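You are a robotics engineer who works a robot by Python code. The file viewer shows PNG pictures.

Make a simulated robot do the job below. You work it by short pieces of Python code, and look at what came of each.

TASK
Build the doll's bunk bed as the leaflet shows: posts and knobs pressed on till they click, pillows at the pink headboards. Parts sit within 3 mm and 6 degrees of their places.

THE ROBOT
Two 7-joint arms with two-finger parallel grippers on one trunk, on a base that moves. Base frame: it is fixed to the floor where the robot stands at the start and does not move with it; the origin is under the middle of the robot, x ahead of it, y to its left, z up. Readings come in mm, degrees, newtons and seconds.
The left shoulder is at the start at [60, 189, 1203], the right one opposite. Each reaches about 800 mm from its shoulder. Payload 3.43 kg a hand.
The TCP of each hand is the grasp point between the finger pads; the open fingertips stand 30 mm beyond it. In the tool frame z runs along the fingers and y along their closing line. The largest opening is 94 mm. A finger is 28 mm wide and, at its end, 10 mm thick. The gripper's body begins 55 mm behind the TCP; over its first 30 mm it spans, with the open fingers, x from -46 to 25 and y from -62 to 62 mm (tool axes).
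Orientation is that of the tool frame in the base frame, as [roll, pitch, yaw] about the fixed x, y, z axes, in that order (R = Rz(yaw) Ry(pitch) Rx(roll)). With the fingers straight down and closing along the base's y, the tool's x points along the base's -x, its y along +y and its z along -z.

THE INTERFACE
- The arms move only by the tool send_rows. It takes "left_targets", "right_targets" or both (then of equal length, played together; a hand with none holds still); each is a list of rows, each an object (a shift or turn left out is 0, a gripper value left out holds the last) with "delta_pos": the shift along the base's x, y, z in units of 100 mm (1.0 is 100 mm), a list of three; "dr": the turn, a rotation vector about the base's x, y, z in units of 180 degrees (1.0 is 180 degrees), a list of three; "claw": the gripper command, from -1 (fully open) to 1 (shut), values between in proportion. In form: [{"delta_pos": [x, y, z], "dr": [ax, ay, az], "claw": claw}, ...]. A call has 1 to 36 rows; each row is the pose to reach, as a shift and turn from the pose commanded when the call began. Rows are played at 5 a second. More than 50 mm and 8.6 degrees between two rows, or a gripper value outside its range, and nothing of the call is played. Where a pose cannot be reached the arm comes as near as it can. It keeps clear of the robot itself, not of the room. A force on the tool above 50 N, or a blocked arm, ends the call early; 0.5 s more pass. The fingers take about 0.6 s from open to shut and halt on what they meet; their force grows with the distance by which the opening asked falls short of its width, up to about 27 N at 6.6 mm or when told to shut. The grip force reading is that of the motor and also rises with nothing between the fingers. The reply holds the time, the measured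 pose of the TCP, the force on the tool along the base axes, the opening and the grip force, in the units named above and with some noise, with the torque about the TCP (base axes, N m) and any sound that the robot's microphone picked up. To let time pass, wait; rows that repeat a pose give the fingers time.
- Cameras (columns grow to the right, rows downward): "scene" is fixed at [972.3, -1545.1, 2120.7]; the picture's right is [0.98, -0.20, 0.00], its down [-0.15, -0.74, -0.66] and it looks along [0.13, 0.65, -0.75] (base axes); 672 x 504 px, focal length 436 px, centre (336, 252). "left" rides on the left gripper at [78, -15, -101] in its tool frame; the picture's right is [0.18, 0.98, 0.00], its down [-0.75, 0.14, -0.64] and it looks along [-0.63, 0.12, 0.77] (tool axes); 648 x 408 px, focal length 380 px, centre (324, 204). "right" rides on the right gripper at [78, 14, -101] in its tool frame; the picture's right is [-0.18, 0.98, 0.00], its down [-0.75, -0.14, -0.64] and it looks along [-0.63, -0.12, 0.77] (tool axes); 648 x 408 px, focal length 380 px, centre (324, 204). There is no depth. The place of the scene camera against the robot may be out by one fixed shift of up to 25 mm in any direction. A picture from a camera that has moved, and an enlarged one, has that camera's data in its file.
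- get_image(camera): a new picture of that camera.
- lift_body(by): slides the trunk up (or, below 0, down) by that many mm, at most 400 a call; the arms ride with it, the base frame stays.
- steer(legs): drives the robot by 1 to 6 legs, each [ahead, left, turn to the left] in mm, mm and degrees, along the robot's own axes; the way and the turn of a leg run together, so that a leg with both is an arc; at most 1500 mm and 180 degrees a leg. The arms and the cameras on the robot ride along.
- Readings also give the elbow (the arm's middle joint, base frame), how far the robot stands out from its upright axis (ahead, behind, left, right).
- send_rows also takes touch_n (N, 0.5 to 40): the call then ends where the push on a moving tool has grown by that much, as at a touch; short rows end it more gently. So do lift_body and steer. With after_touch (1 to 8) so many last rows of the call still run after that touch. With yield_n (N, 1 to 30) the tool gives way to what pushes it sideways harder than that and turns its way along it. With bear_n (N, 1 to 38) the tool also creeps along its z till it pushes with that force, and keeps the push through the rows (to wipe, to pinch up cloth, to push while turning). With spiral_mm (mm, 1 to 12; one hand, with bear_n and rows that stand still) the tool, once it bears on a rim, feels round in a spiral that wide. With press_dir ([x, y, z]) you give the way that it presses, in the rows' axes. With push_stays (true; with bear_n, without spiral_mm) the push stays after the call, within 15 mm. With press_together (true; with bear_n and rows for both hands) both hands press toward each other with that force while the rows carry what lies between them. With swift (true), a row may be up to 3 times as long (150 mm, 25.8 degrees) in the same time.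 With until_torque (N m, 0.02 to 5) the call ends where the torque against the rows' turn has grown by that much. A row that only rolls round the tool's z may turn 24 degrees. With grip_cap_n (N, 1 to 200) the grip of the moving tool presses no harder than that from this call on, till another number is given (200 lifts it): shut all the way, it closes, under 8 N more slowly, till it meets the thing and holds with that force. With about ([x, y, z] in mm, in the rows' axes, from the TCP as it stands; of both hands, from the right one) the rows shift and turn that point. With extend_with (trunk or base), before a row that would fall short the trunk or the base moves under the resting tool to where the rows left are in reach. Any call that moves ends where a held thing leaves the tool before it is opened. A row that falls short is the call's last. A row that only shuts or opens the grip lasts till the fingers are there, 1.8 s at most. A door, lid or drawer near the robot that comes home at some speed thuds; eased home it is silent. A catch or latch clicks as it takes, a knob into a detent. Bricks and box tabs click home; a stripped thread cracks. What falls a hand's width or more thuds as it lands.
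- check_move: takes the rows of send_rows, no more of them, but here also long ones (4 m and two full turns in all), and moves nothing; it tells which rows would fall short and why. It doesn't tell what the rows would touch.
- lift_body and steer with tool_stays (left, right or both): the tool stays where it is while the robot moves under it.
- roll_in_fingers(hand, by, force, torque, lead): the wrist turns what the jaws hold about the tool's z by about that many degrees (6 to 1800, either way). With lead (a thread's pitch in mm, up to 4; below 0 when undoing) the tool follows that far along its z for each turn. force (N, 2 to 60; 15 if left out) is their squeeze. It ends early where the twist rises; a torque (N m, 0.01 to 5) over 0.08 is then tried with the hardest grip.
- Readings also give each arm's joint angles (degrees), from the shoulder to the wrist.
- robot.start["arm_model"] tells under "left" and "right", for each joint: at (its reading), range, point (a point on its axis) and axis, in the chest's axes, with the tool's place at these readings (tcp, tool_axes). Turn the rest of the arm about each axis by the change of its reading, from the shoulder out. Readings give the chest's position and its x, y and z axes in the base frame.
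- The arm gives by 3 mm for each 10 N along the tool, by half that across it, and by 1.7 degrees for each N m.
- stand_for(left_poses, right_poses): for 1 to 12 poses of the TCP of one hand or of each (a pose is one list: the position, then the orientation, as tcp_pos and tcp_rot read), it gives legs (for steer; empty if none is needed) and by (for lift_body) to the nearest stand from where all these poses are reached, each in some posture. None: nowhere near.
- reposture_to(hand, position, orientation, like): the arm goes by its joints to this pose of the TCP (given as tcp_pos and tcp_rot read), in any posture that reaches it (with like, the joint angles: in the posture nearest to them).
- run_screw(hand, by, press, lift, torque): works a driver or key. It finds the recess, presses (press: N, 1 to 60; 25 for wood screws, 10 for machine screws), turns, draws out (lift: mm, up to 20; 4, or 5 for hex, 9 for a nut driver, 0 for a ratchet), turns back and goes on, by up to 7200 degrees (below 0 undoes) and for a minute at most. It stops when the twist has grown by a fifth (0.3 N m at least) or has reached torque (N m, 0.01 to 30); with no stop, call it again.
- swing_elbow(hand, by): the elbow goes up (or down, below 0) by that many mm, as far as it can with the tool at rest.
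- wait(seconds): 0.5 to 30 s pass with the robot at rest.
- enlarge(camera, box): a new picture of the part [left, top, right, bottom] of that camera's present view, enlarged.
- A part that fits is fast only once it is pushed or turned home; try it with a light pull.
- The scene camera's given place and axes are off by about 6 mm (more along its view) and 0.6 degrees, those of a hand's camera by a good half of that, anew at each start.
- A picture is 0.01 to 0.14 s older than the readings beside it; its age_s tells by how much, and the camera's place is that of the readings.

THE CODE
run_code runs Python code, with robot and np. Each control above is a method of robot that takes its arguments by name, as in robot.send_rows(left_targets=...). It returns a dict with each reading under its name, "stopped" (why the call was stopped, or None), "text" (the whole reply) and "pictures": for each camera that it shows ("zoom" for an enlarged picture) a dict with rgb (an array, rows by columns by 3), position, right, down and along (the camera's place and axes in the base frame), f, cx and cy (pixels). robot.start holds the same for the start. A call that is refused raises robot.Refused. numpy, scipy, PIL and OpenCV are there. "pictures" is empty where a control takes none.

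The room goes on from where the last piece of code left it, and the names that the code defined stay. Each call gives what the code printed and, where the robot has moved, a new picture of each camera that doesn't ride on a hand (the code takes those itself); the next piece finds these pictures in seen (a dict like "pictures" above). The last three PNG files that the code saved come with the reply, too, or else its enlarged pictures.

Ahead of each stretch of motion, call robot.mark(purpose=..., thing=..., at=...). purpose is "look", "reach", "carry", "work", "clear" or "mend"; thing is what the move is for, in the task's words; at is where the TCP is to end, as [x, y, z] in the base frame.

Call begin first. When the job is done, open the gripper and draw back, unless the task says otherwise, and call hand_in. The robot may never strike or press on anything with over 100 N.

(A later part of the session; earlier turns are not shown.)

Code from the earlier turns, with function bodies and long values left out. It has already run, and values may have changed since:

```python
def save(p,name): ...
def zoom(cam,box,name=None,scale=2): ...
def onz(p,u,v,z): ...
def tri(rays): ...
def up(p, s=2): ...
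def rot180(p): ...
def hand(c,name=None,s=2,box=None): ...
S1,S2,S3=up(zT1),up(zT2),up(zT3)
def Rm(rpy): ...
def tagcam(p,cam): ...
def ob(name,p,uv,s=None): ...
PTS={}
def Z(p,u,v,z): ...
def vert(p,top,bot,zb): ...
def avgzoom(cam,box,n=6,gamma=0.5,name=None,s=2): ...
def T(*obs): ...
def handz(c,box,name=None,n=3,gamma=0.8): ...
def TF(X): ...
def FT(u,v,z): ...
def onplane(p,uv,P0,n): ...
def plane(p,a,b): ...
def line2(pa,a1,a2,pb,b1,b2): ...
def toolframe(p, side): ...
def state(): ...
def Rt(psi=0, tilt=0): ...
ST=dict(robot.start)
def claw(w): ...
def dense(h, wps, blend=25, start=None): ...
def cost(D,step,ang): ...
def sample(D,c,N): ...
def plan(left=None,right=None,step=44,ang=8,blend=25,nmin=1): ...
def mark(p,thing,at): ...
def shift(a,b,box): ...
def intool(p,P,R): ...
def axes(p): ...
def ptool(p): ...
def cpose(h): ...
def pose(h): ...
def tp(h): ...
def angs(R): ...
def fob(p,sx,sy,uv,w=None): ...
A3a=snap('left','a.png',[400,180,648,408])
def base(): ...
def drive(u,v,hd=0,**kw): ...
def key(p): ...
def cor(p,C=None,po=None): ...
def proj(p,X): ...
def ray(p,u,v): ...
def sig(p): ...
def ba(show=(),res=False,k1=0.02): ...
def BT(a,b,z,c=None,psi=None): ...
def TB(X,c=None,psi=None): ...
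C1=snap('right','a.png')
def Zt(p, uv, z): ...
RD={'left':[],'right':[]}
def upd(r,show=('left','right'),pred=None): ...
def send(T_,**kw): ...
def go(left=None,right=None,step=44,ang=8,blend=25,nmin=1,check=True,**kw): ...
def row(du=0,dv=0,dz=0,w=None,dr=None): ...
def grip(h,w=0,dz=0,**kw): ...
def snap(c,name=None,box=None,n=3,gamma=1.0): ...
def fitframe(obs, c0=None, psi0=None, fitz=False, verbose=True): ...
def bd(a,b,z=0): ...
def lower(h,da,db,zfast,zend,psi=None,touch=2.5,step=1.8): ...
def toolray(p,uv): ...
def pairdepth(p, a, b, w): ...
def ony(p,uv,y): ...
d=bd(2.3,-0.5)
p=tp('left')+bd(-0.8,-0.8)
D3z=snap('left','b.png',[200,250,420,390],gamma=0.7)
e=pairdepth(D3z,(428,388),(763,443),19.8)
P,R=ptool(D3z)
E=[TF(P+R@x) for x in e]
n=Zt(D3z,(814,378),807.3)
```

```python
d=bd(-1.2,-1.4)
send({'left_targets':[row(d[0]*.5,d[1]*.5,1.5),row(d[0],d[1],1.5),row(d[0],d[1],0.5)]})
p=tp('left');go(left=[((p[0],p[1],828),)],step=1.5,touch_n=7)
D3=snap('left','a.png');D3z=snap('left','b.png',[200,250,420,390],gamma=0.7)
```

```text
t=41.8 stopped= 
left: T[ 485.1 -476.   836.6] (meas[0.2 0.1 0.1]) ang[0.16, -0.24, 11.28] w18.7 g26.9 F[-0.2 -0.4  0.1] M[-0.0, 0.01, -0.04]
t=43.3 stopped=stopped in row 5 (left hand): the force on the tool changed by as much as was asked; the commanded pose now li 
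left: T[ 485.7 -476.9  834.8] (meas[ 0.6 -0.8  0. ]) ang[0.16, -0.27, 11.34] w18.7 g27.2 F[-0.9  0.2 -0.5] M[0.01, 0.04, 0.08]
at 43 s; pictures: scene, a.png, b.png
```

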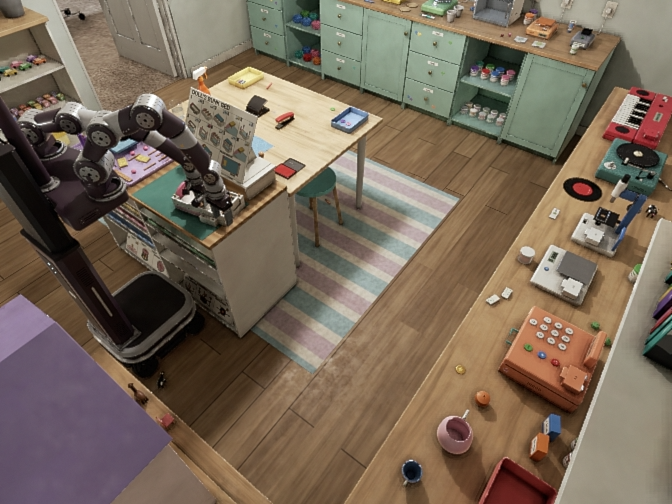

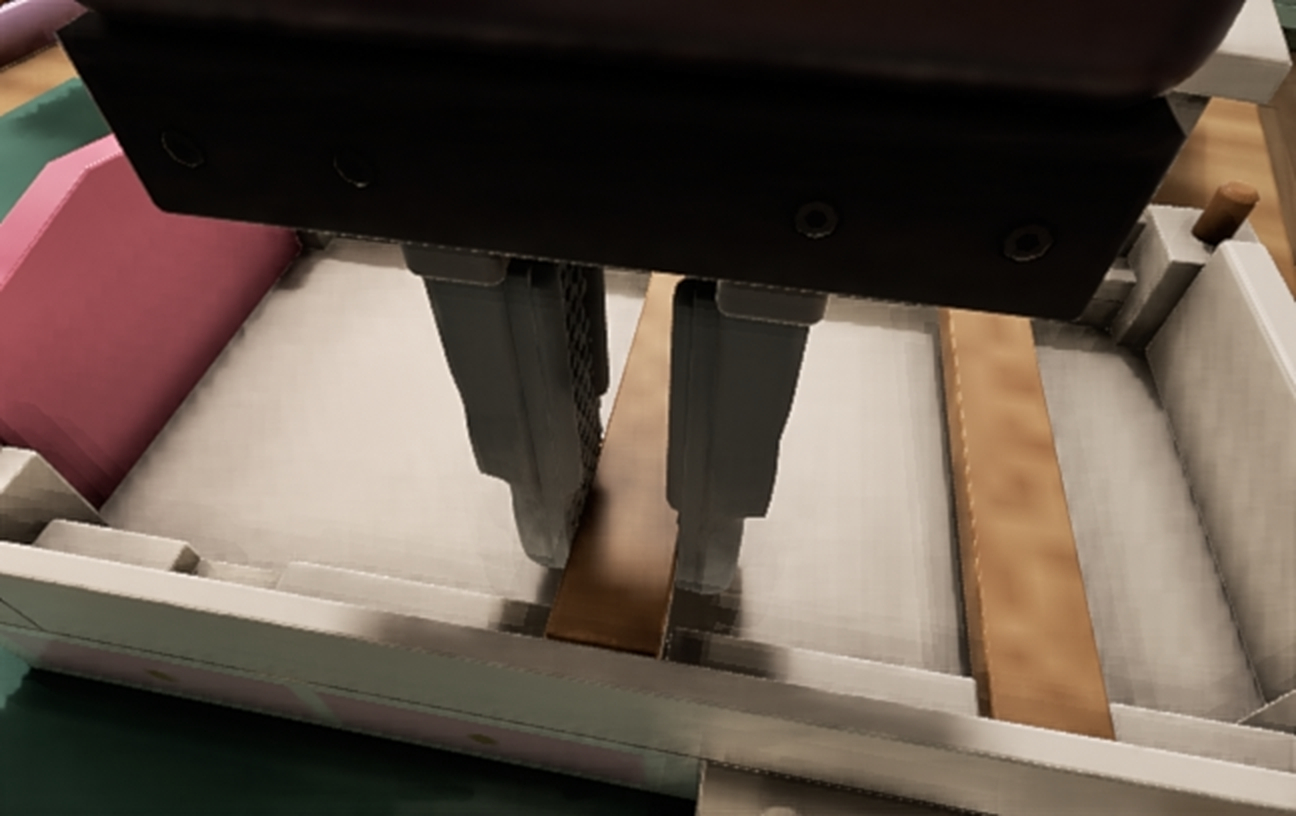

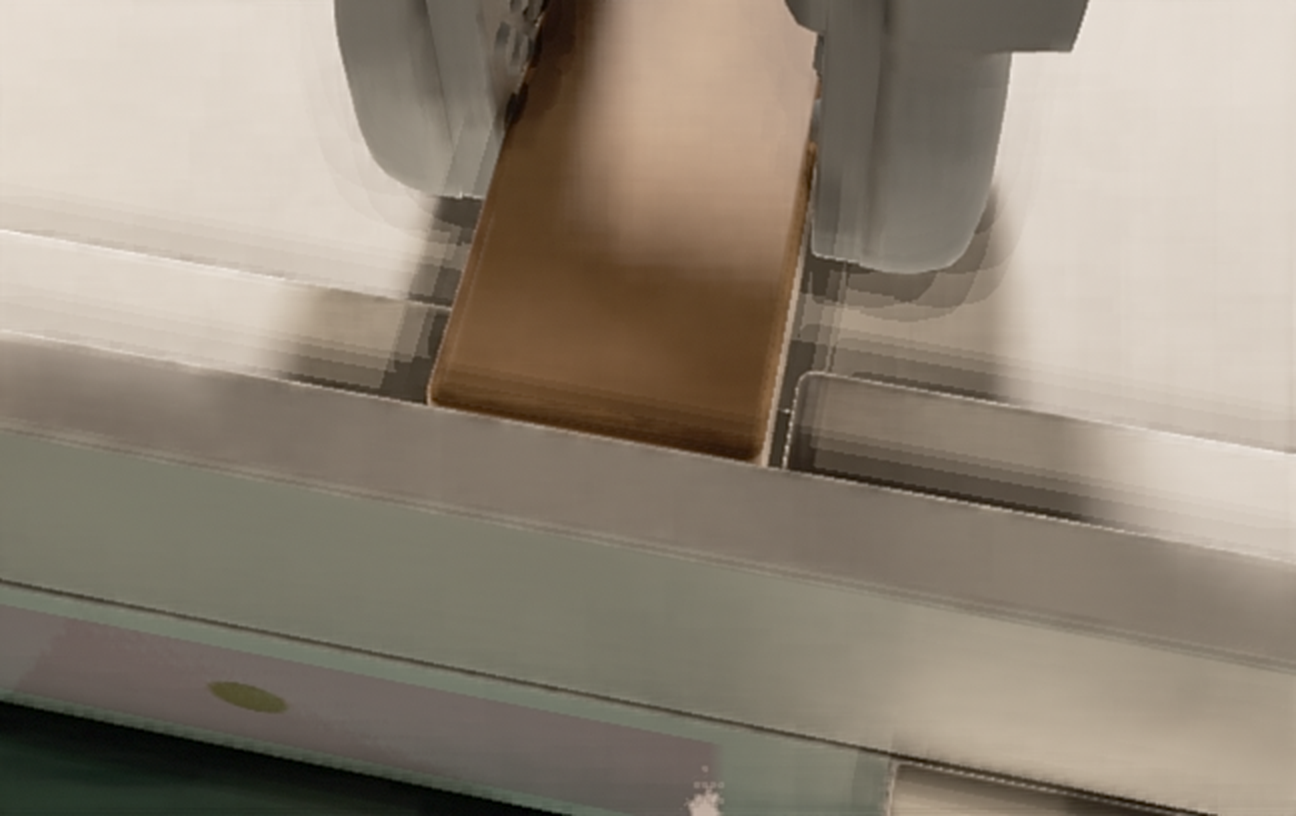

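```python
send({'left_targets':[row()]*6},bear_n=7,push_stays=True);
print(ST['text'][:420])
D3z=snap('left','b.png',[200,250,420,390],gamma=0.7)
```

```text
t=44.8 stopped= {'left_mean force': [-2.96, -1.2, 2.81], 'left_still pressing with': 7, 'right_mean force': [0.06, 0.01, 0.04]}
left: T[ 486.1 -477.8  830.2] (meas[0. 0. 0.]) ang[0.13, -0.48, 11.59] w18.7 g26.5 F[-2.8  1.7  3.4] M[0.11, -0.24, 0.04]
time_s: 44.8
left_tcp_pos: [681.3, -26.9, 830.4]
left_tcp_rot: [179.9, 0.5, -126.2]
left_ft_force: [-3.2, -0.6, 3.4]
left_mean force: [-2.96, -1.2, 2.81]
left_still pressing with: 7
left_ft_torque: [0.24, -0.1, 0.04]
left_gripper_width: 18.7
left_gripper_force: 26.5
left_joint angles: [-52.4, 79.2, 11.3, 42.9, -0.5, 46.4, 64.0]
left_elbow: [463.7, 10.6, 1199.3]
right_tcp_pos: [785.6, -271.0, 952.2]
right_tcp_rot: [17
at 45 s; pictures: scene, b.png
```

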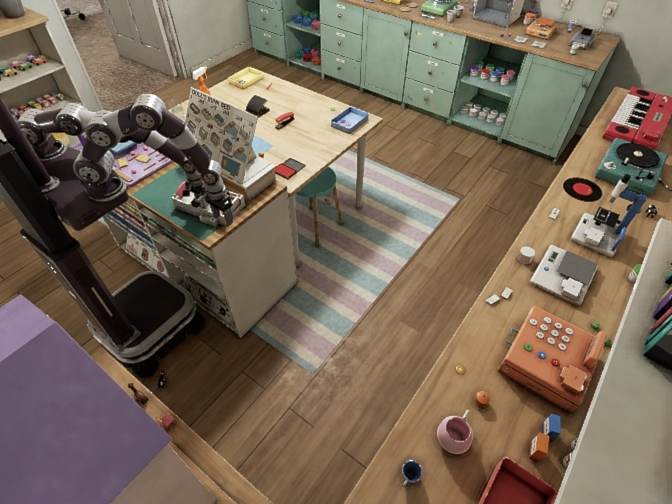

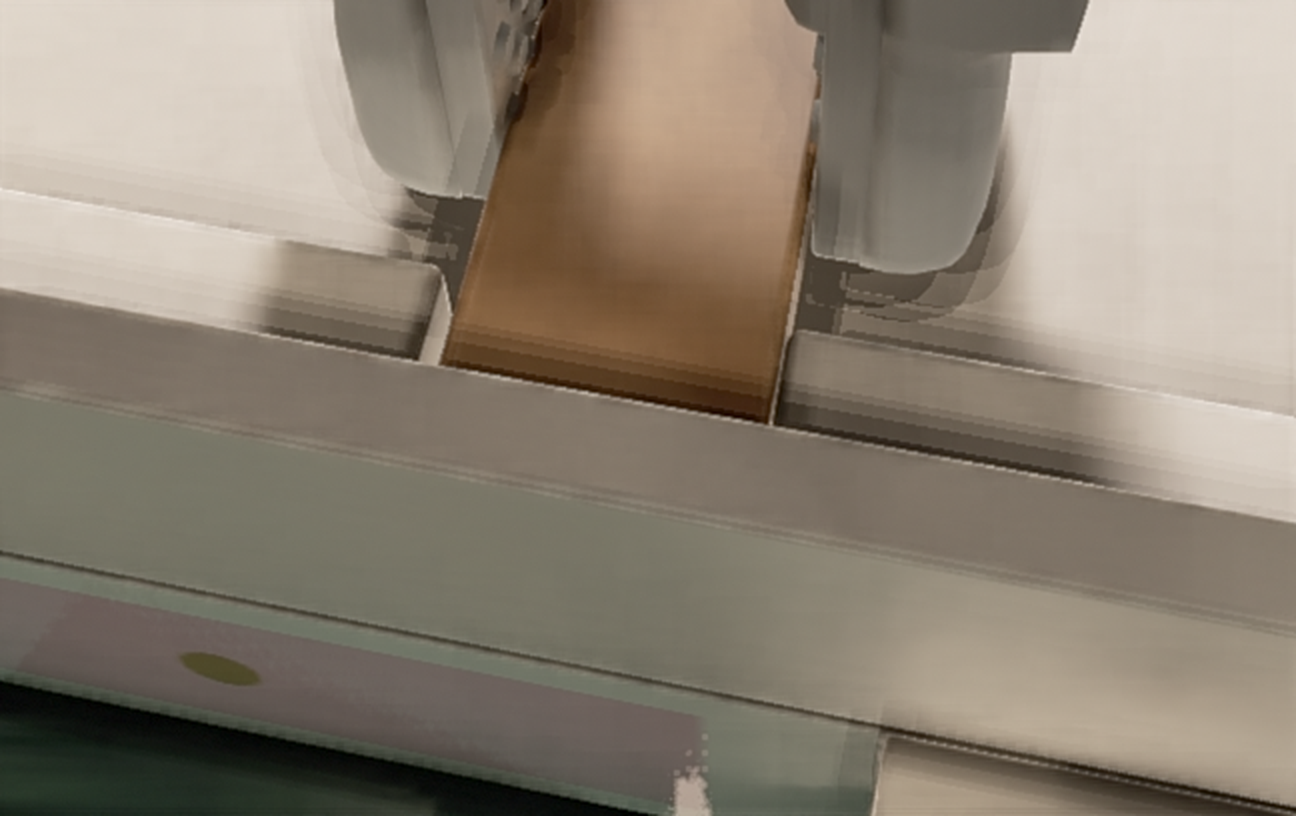

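```python
print('short rib far',Zt(C1,(442,334),772.7),Zt(C1,(467,332),772.7),'long rib near bottom',Zt(C1,(443,307),766.1),Zt(C1,(467,305),766.1))
print('long rib near top',TF(Z(S3,742,860,772.7)),TF(Z(S3,762,872,772.7)),'slat6 near',TF(Z(S3,908,872,772.7)),TF(PTS['s6a']),TF(PTS['s6b']))
print('rail R',[Zt(A3a,uv,777) for uv in [(757,120),(857,800)]],[Zt(A3a,uv,777) for uv in [(714,120),(792,800)]],'slat6',[Zt(A3a,uv,772.7) for uv in [(945,800),(1063,800)]])
mark('clear','slat',(486,-478,880))
grip('left',30)
p=tp('left')
go(left=[((p[0],p[1],900),),((475,-440,915),)]);
D4=snap('left','a.png')
```

```text
short rib far [572.6 -13.1 772.7] [572.  -20.2 772.7] long rib near bottom [591.5 -12.3 766.1] [591.  -19.7 766.1]
long rib near top [591.4 -14.2 772.7] [591.3 -21.4 772.7] slat6 near [610.8 -47.7 772.7] [747.7 -45.9 772.5] [747.8 -65.1 772.9]
rail R [array([785.7, -27.2, 777. ]), array([634.6, -26.6, 777. ])] [array([783.9, -16.9, 777. ]), array([632.7, -15.6, 777. ])] slat6 [array([638.6, -43.5, 772.7]), array([642.1, -63.6, 772.7])]
t=45.5 stopped= {'left_mean force': [-0.81, -0.42, 1.16], 'right_mean force': [-0.08, 0.02, 0.32]}
left: T[ 486.3 -478.3  826.9] (meas[ 0.1 -0.4 -0.1]) ang[0.05, 0.02, 11.69] w29.8 g0.0 F[0.2 0.9 0.4] M[-0.01, -0.01, 0.01]
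t=46.7 stopped= 
left: T[ 474.1 -438.   914.5] (meas[-0.5  0.1 -0.2]) ang[-0.12, 0.02, 11.64] w29.8 g0.1 F[ 0.  -0.1 -0.6] M[0.01, -0.02, 0.04]
at 47 s; pictures: scene, a.png
```

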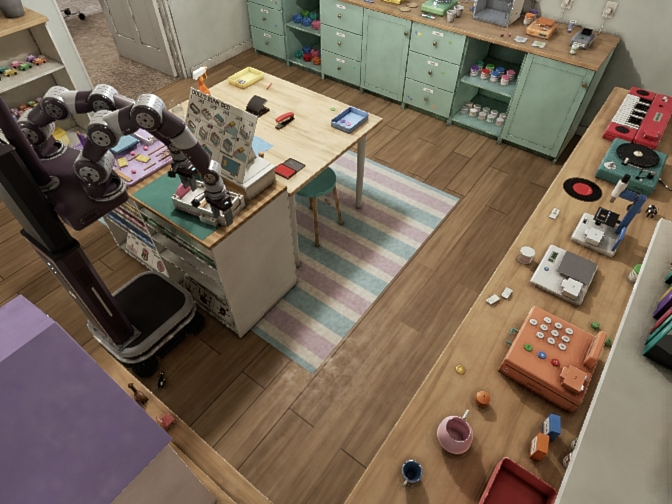

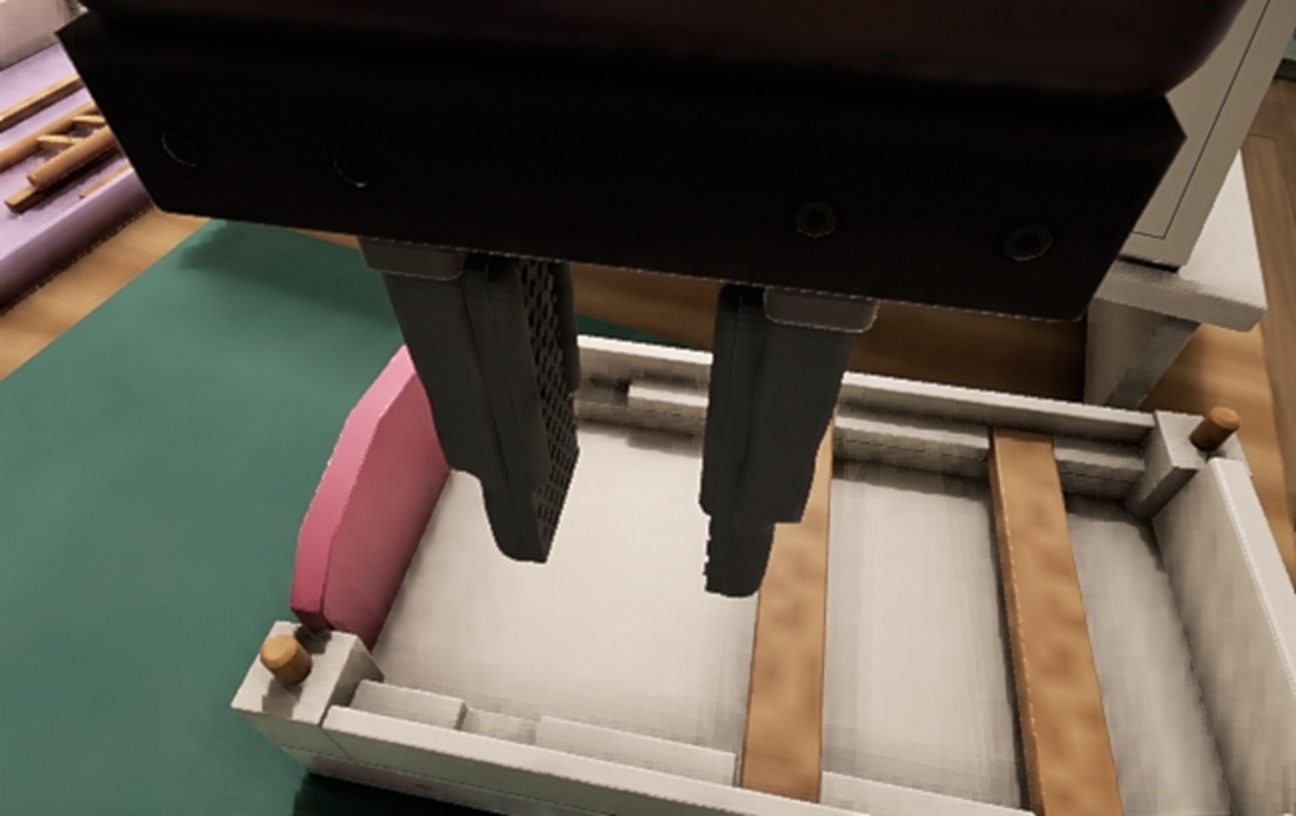

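```python
D4z=snap('left','a.png',[370,175,570,300])
c,psi=fitframe([(D4,(-62.8,127.7,833.5),(281,651)),(D4,(-74.6,139.4,820.5),(232,708)),(D4,(-58.4,85.8,807),(464,701)),(D4,(-58.4,11,807),(735,755)),(D4,(62.8,-127.7,833.5),(1222,417)),(D4,(58.4,63.8,807),(629,397))],fitz=True)
print([TB(Zt(D4,uv,807.7),c,psi) for uv in [(832,440),(819,795),(757,620),(744,783)]])
```

```text
frame [ 521.1 -469.8] 11.57 dz -0.45 res [[-1.1, -0.1], [0.4, -0.6], [0.2, 0.5], [0.8, -0.1], [-0.1, 0.3], [-0.7, 0.1]]
[array([ 51.3, -10.6, 807.7]), array([-64.4, -10.6, 807.7]), array([-20.4,   9.1, 807.7]), array([-65.1,   8.4, 807.7])]
at 47 s; pictures: a.png
```

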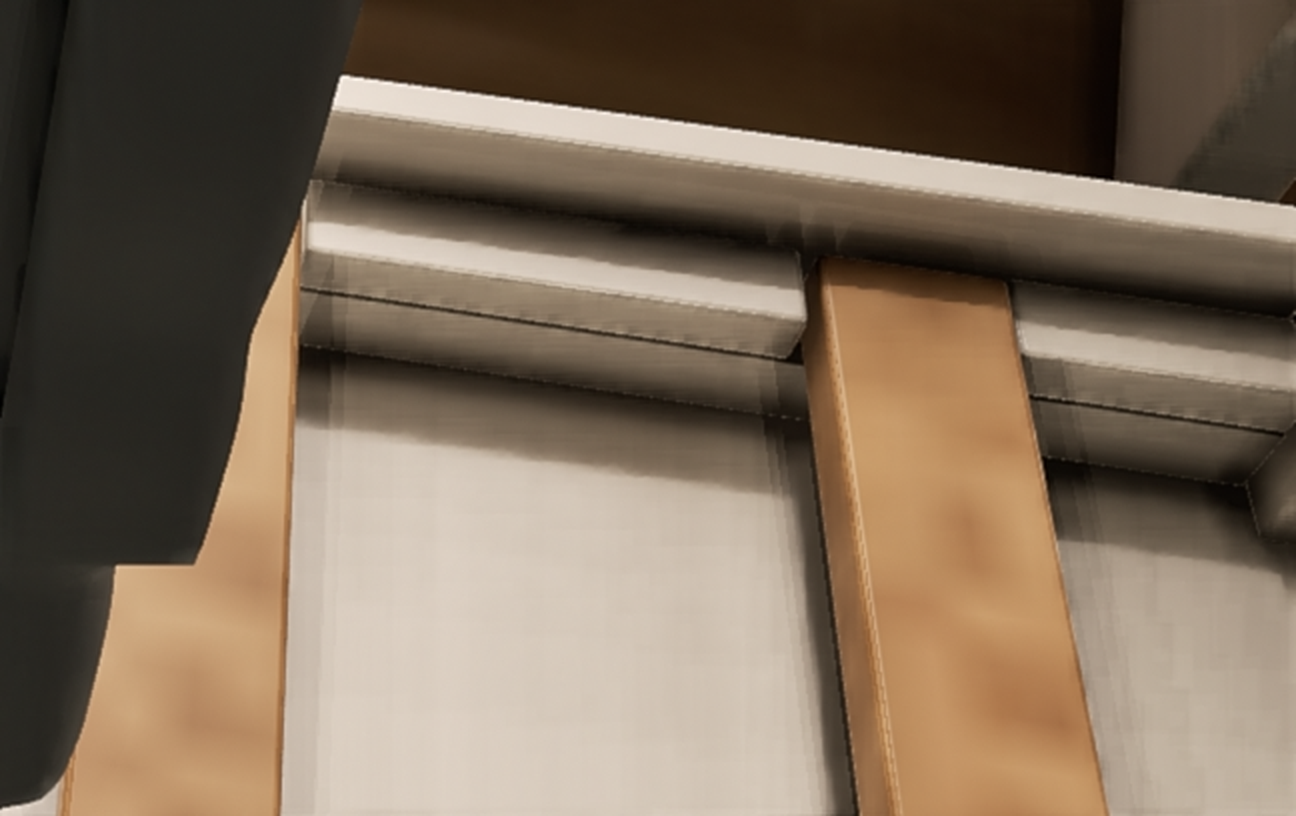

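```python
mark('reach','slat',(648,-55,803))
go(left=[((520,-300,915),),((640,-70,885),Rt(0),0),((648,-54,822),)],blend=40);
E1=snap('left','a.png');E1z=snap('left','b.png',[160,215,460,408])
```

```text
t=49.5 stopped= 
left: T[647.9 -53.8 820.4] (meas[-0.   0.  -0.1]) ang[0.35, 0.17, -0.07] w0.1 g19.3 F[-0.1  0.1  0.3] M[-0.01, -0.06, 0.02]
at 49 s; pictures: scene, a.png, b.png
```

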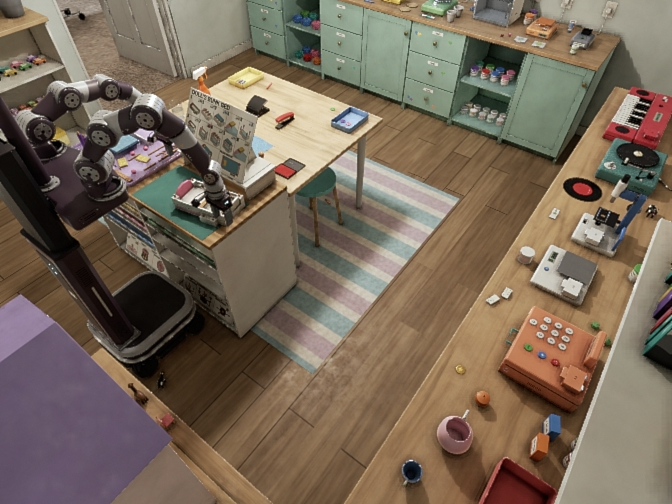

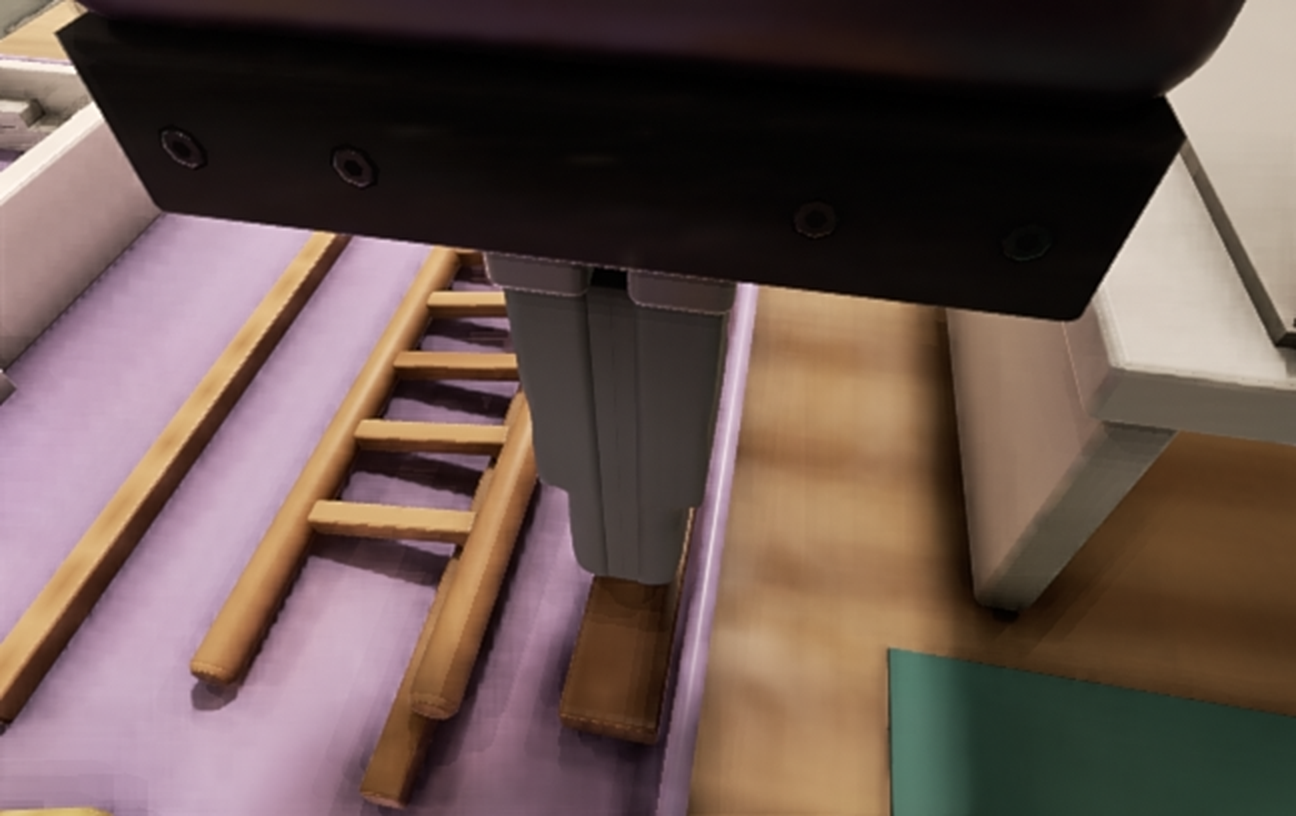

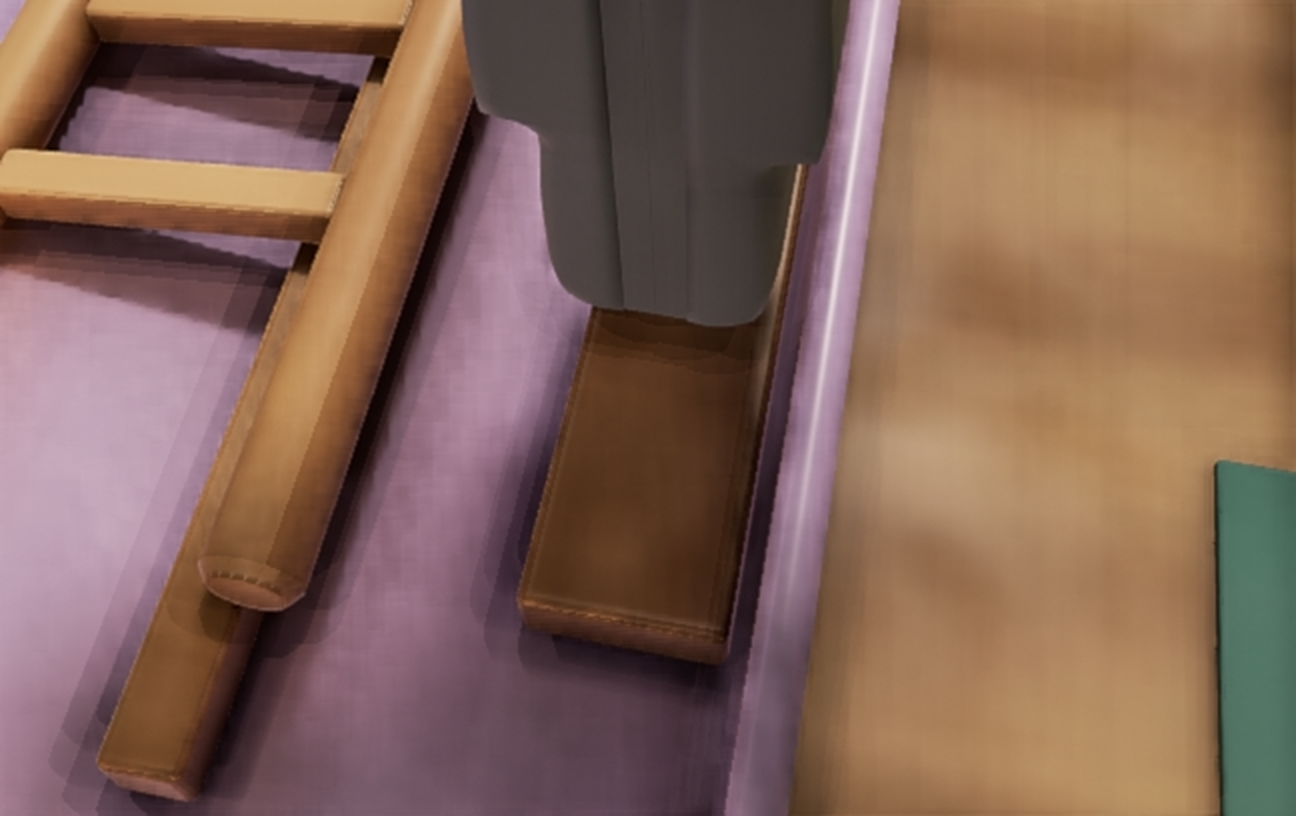

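```python
E1y=snap('left',None,[60,200,330,408])
print([Zt(E1z,uv,772.7) for uv in [(517,599),(727,635),(99,765),(183,780)]],Zt(E1z,(755,600),783),tp('left'))
p=tp('left')
go(left=[((p[0],p[1],806),)],step=8)
mark('work','slat',(590,-40,802))
rows=[row()]*3+[row(-s*58,min(1,s*1.1)*14,0) for s in (.08,.25,.45,.65,.85,1)]
send({'left_targets':rows},bear_n=5);
E2=snap('left','a.png')
```

```text
[array([612.5, -44.4, 772.7]), array([612.8, -63.9, 772.7]), array([592.4, -12.4, 772.7]), array([592.6, -20. , 772.7])] [612.9 -66.2 783. ] [647.9 -53.8 820.4]
t=50.2 stopped= 
left: T[647.5 -53.9 806.7] (meas[-0.3 -0.1  0.6]) ang[0.38, 0.08, -0.12] w0.1 g19.0 F[-0.2 -0.2  0.6] M[0.03, -0.01, -0.01]
t=52.5 stopped= 
left: T[590.4 -40.6 804.7] (meas[0. 0. 0.]) ang[0.22, -0.21, -0.06] w0.1 g18.8 F[ 1.6 -0.5  5. ] M[0.0, -0.01, -0.01]
at 53 s; pictures: scene, a.png
```

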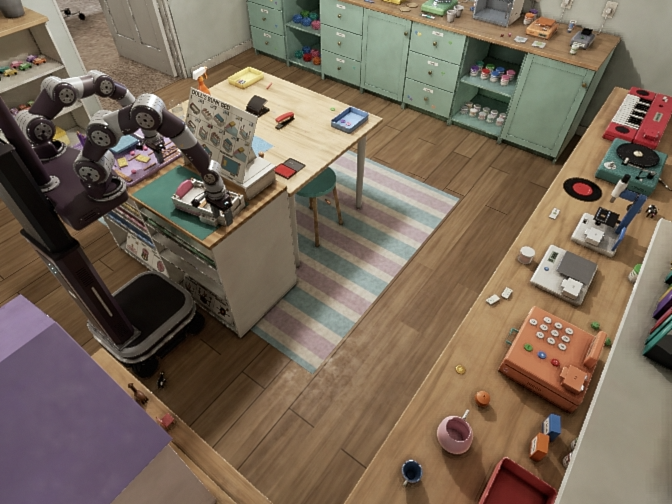

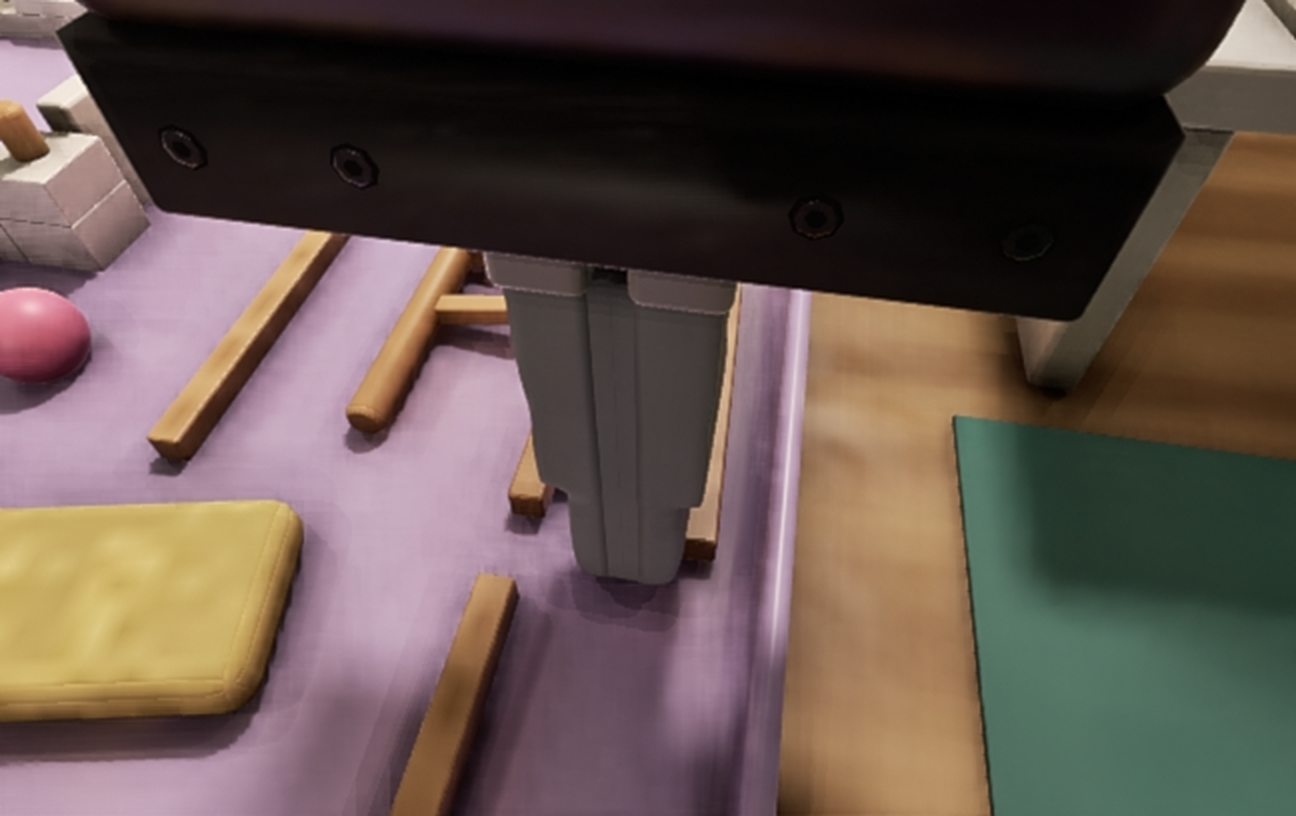

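```python
E2z=snap('left','a.png',[230,135,430,310],gamma=0.7)
print([Zt(E2,uv,772.7) for uv in [(716,542),(742,287),(509,497),(545,501),(479,573),(517,578)]],Zt(E2,(783,480),783),Zt(E2,(797,300),783),tp('left'),RD['left'][-3:])
```

```text
[array([589.2, -56.9, 772.7]), array([668.7, -54.1, 772.7]), array([592.1, -12.3, 772.7]), array([592.5, -20.1, 772.7]), array([573.8, -11.8, 772.7]), array([574.1, -19.5, 772.7])] [599.5 -68.3 783. ] [654.1 -68.1 783. ] [590.4 -40.6 804.7] [array([-0.3, -0.1,  0.9]), array([1.2, 0.6, 0.3]), array([-1.1,  0.9, -1.5])]
at 53 s; pictures: a.png
```

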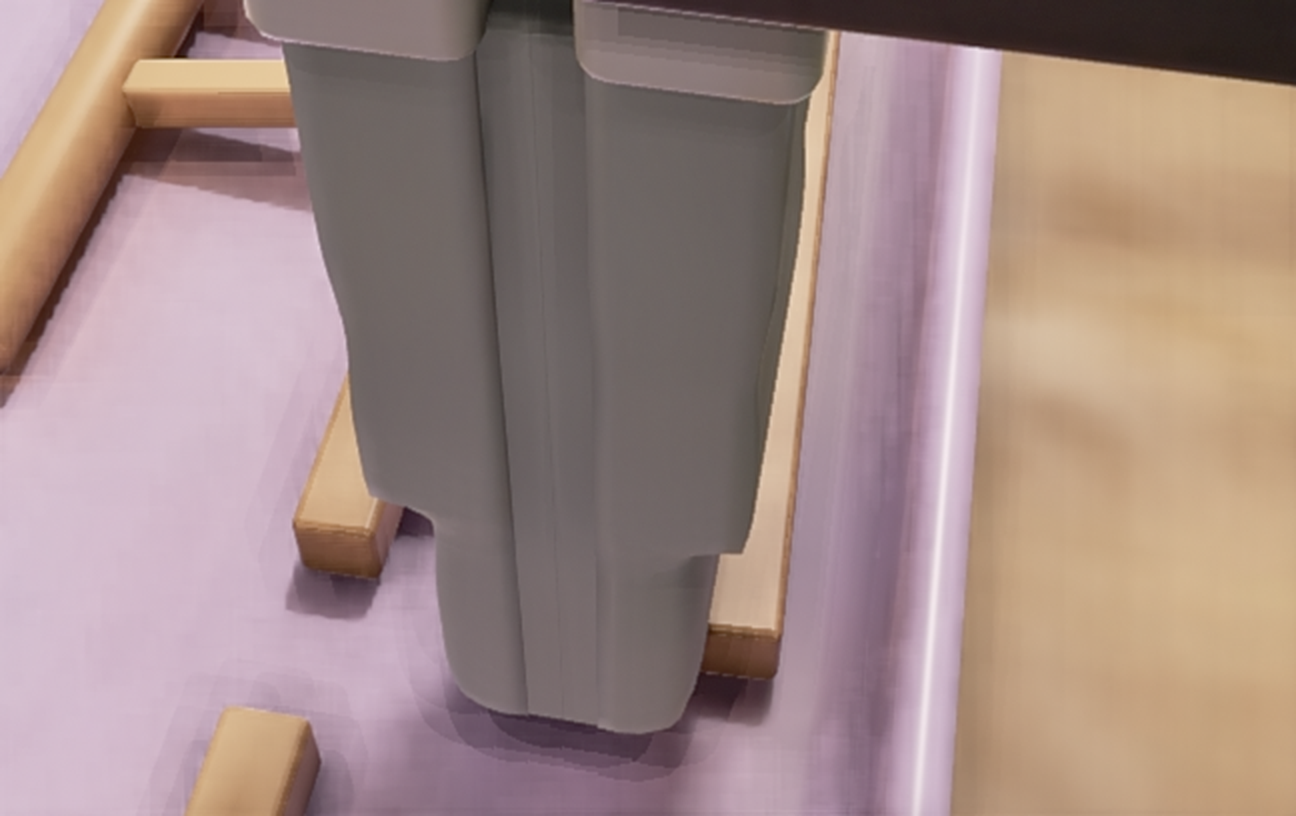

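```python
mark('work','slat',(582,-40,803))
p=tp('left')
go(left=[((p[0]+3,p[1]-1,812),),((646,-46.5,812),),((648,-46.5,805.5),)],step=25,blend=6)
rows=[row()]*4+[row(-s*66,s*7.5,0) for s in (.05,.16,.3,.44,.58,.72,.86,.96,1)]
send({'left_targets':rows},bear_n=5);
E3=snap('left','a.png')
```

```text
t=53.9 stopped= 
left: T[647.2 -46.6 804.4] (meas[-0.3 -0.  -0.4]) ang[0.29, 0.09, -0.09] w0.1 g18.9 F[-1.   1.2  2.5] M[-0.03, 0.01, 0.0]
t=56.9 stopped= 
left: T[581.8 -39.5 803.7] (meas[0. 0. 0.]) ang[0.25, -0.15, -0.16] w0.1 g19.0 F[ 2.7 -1.1  4.5] M[-0.11, 0.01, 0.01]
at 57 s; pictures: scene, a.png
```

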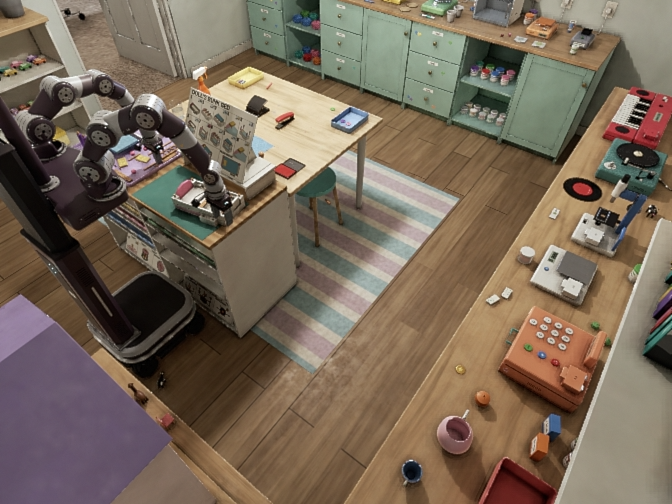

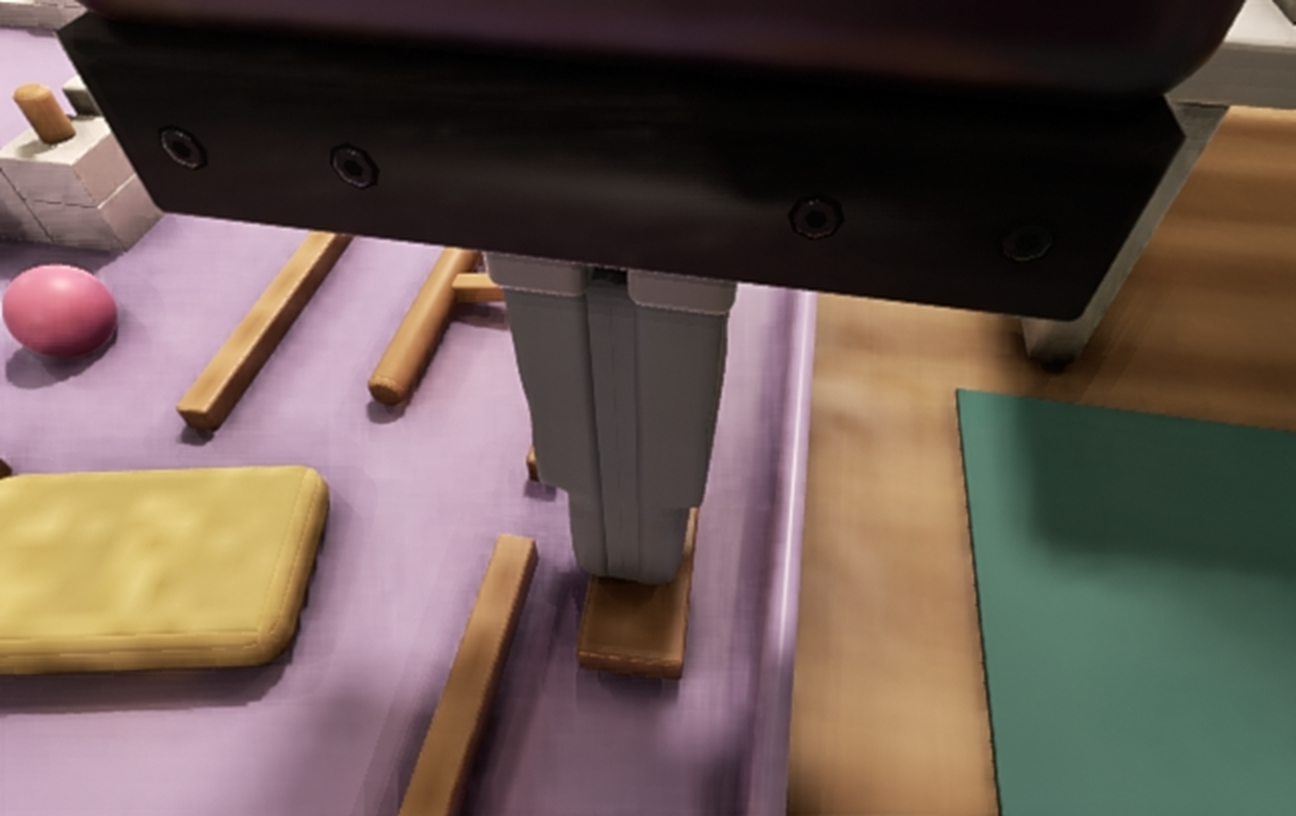

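```python
e=[Zt(E3,uv,773.7) for uv in [(577,654),(683,664),(697,510),(537,540),(497,535)]];print(e,Zt(E3,(787,540),783))
cn=(e[0]+e[1])/2;yaw=np.degrees(np.arctan2(e[2][1]-e[1][1],e[2][0]-e[1][0]));print(cn,yaw)
```

```text
[array([552. , -33.9, 773.7]), array([553.6, -53. , 773.7]), array([586.2, -51. , 773.7]), array([573.4, -20.4, 773.7]), array([573.1, -12.2, 773.7])] [576.6 -68.7 783. ]
[552.8 -43.4 773.7] 3.5140579445736444
at 57 s; pictures: none, as the robot has not moved
```

```python
mark('reach','slat',(584,-42,798))
go(left=[((583,-40.5,808),),((584,-41.9,807.5),Rt(3.5),23)],nmin=4);
E4=snap('left','a.png',[200,135,450,360],gamma=0.7)
```

```text
t=58.0 stopped= 
left: T[583.1 -41.6 804.3] (meas[-0.5  0.2 -0.1]) ang[0.26, 0.14, 3.58] w23.0 g0.1 F[0.5 0.2 0.2] M[-0.01, 0.01, 0.03]
at 58 s; pictures: scene, a.png
```

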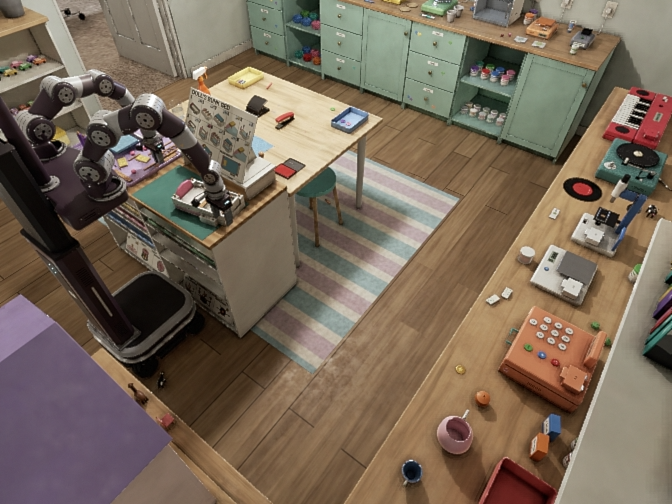

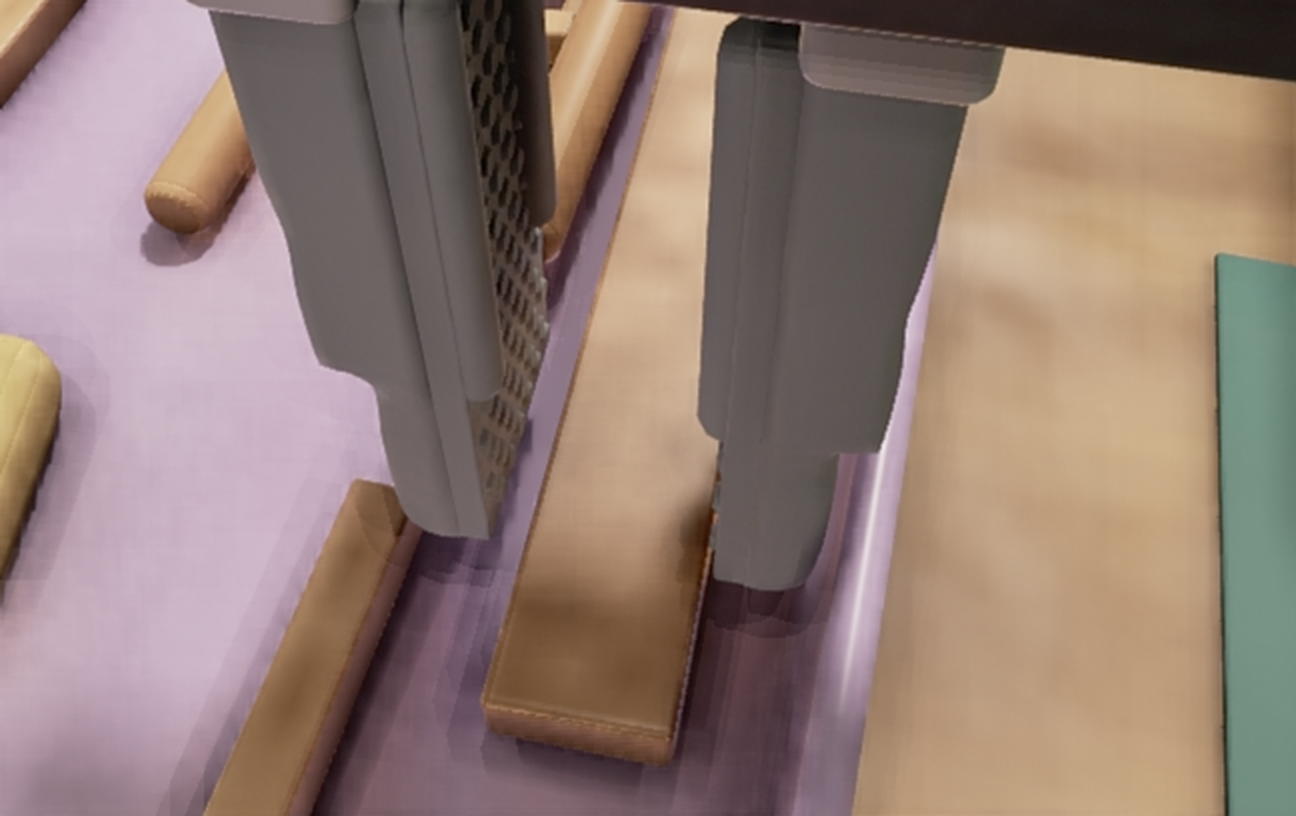

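```python
def ontool(p,uv,z):
    o,d=toolray(p,uv);return o+d*(z-o[2])/d[2]
print([ontool(E4,uv,30.7) for uv in [(482,703),(675,733),(712,520),(560,410),(668,20),(396,487)]],pairdepth(E4,(482,703),(675,733),19.8))
print([ontool(E4,uv,30) for uv in [(488,539),(715,579)]])
```

```text
[array([30.9,  8.6, 30.7]), array([ 30.4, -10.8,  30.7]), array([  6.5, -10.8,  30.7]), array([-4.5,  8.7, 30.7]), array([-74.8,   8.1,  30.7]), array([ 8.9, 24.3, 30.7])] (array([29.9,  9.1, 33.4]), array([ 29.4, -10.7,  33.4]))
[array([13.6, 12.5, 30. ]), array([ 13.7, -12.2,  30. ])]
at 58 s; pictures: none, as the robot has not moved
```

```python
p=tp('left');go(left=[((p[0],p[1]-0.8,p[2]),),((p[0],p[1]-0.8,797.6),)],step=2.2,touch_n=4,blend=1)
print(tp('left'))
```

```text
t=59.3 stopped=stopped in row 4 (left hand): the force on the tool changed by as much as was asked; the commanded pose now li 
left: T[582.8 -42.3 804.3] (meas[-0.4  0.   0. ]) ang[0.26, 0.09, 3.62] w23.0 g0.0 F[ 0.2 -0.6  1.1] M[-0.02, 0.01, -0.04]
[582.8 -42.3 804.3]
at 59 s; pictures: scene
```

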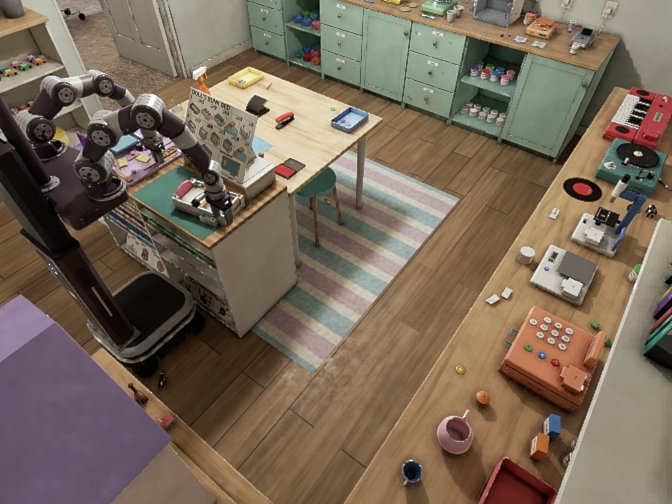

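```python
E5=snap('left','a.png',[200,135,450,360],gamma=0.7)
E5z=snap('left','b.png',[230,215,400,330],gamma=0.7)
SS=snap('scene','c.png',[140,140,188,176],gamma=0.7)
```

```text
at 59 s; pictures: a.png, b.png, c.png
```

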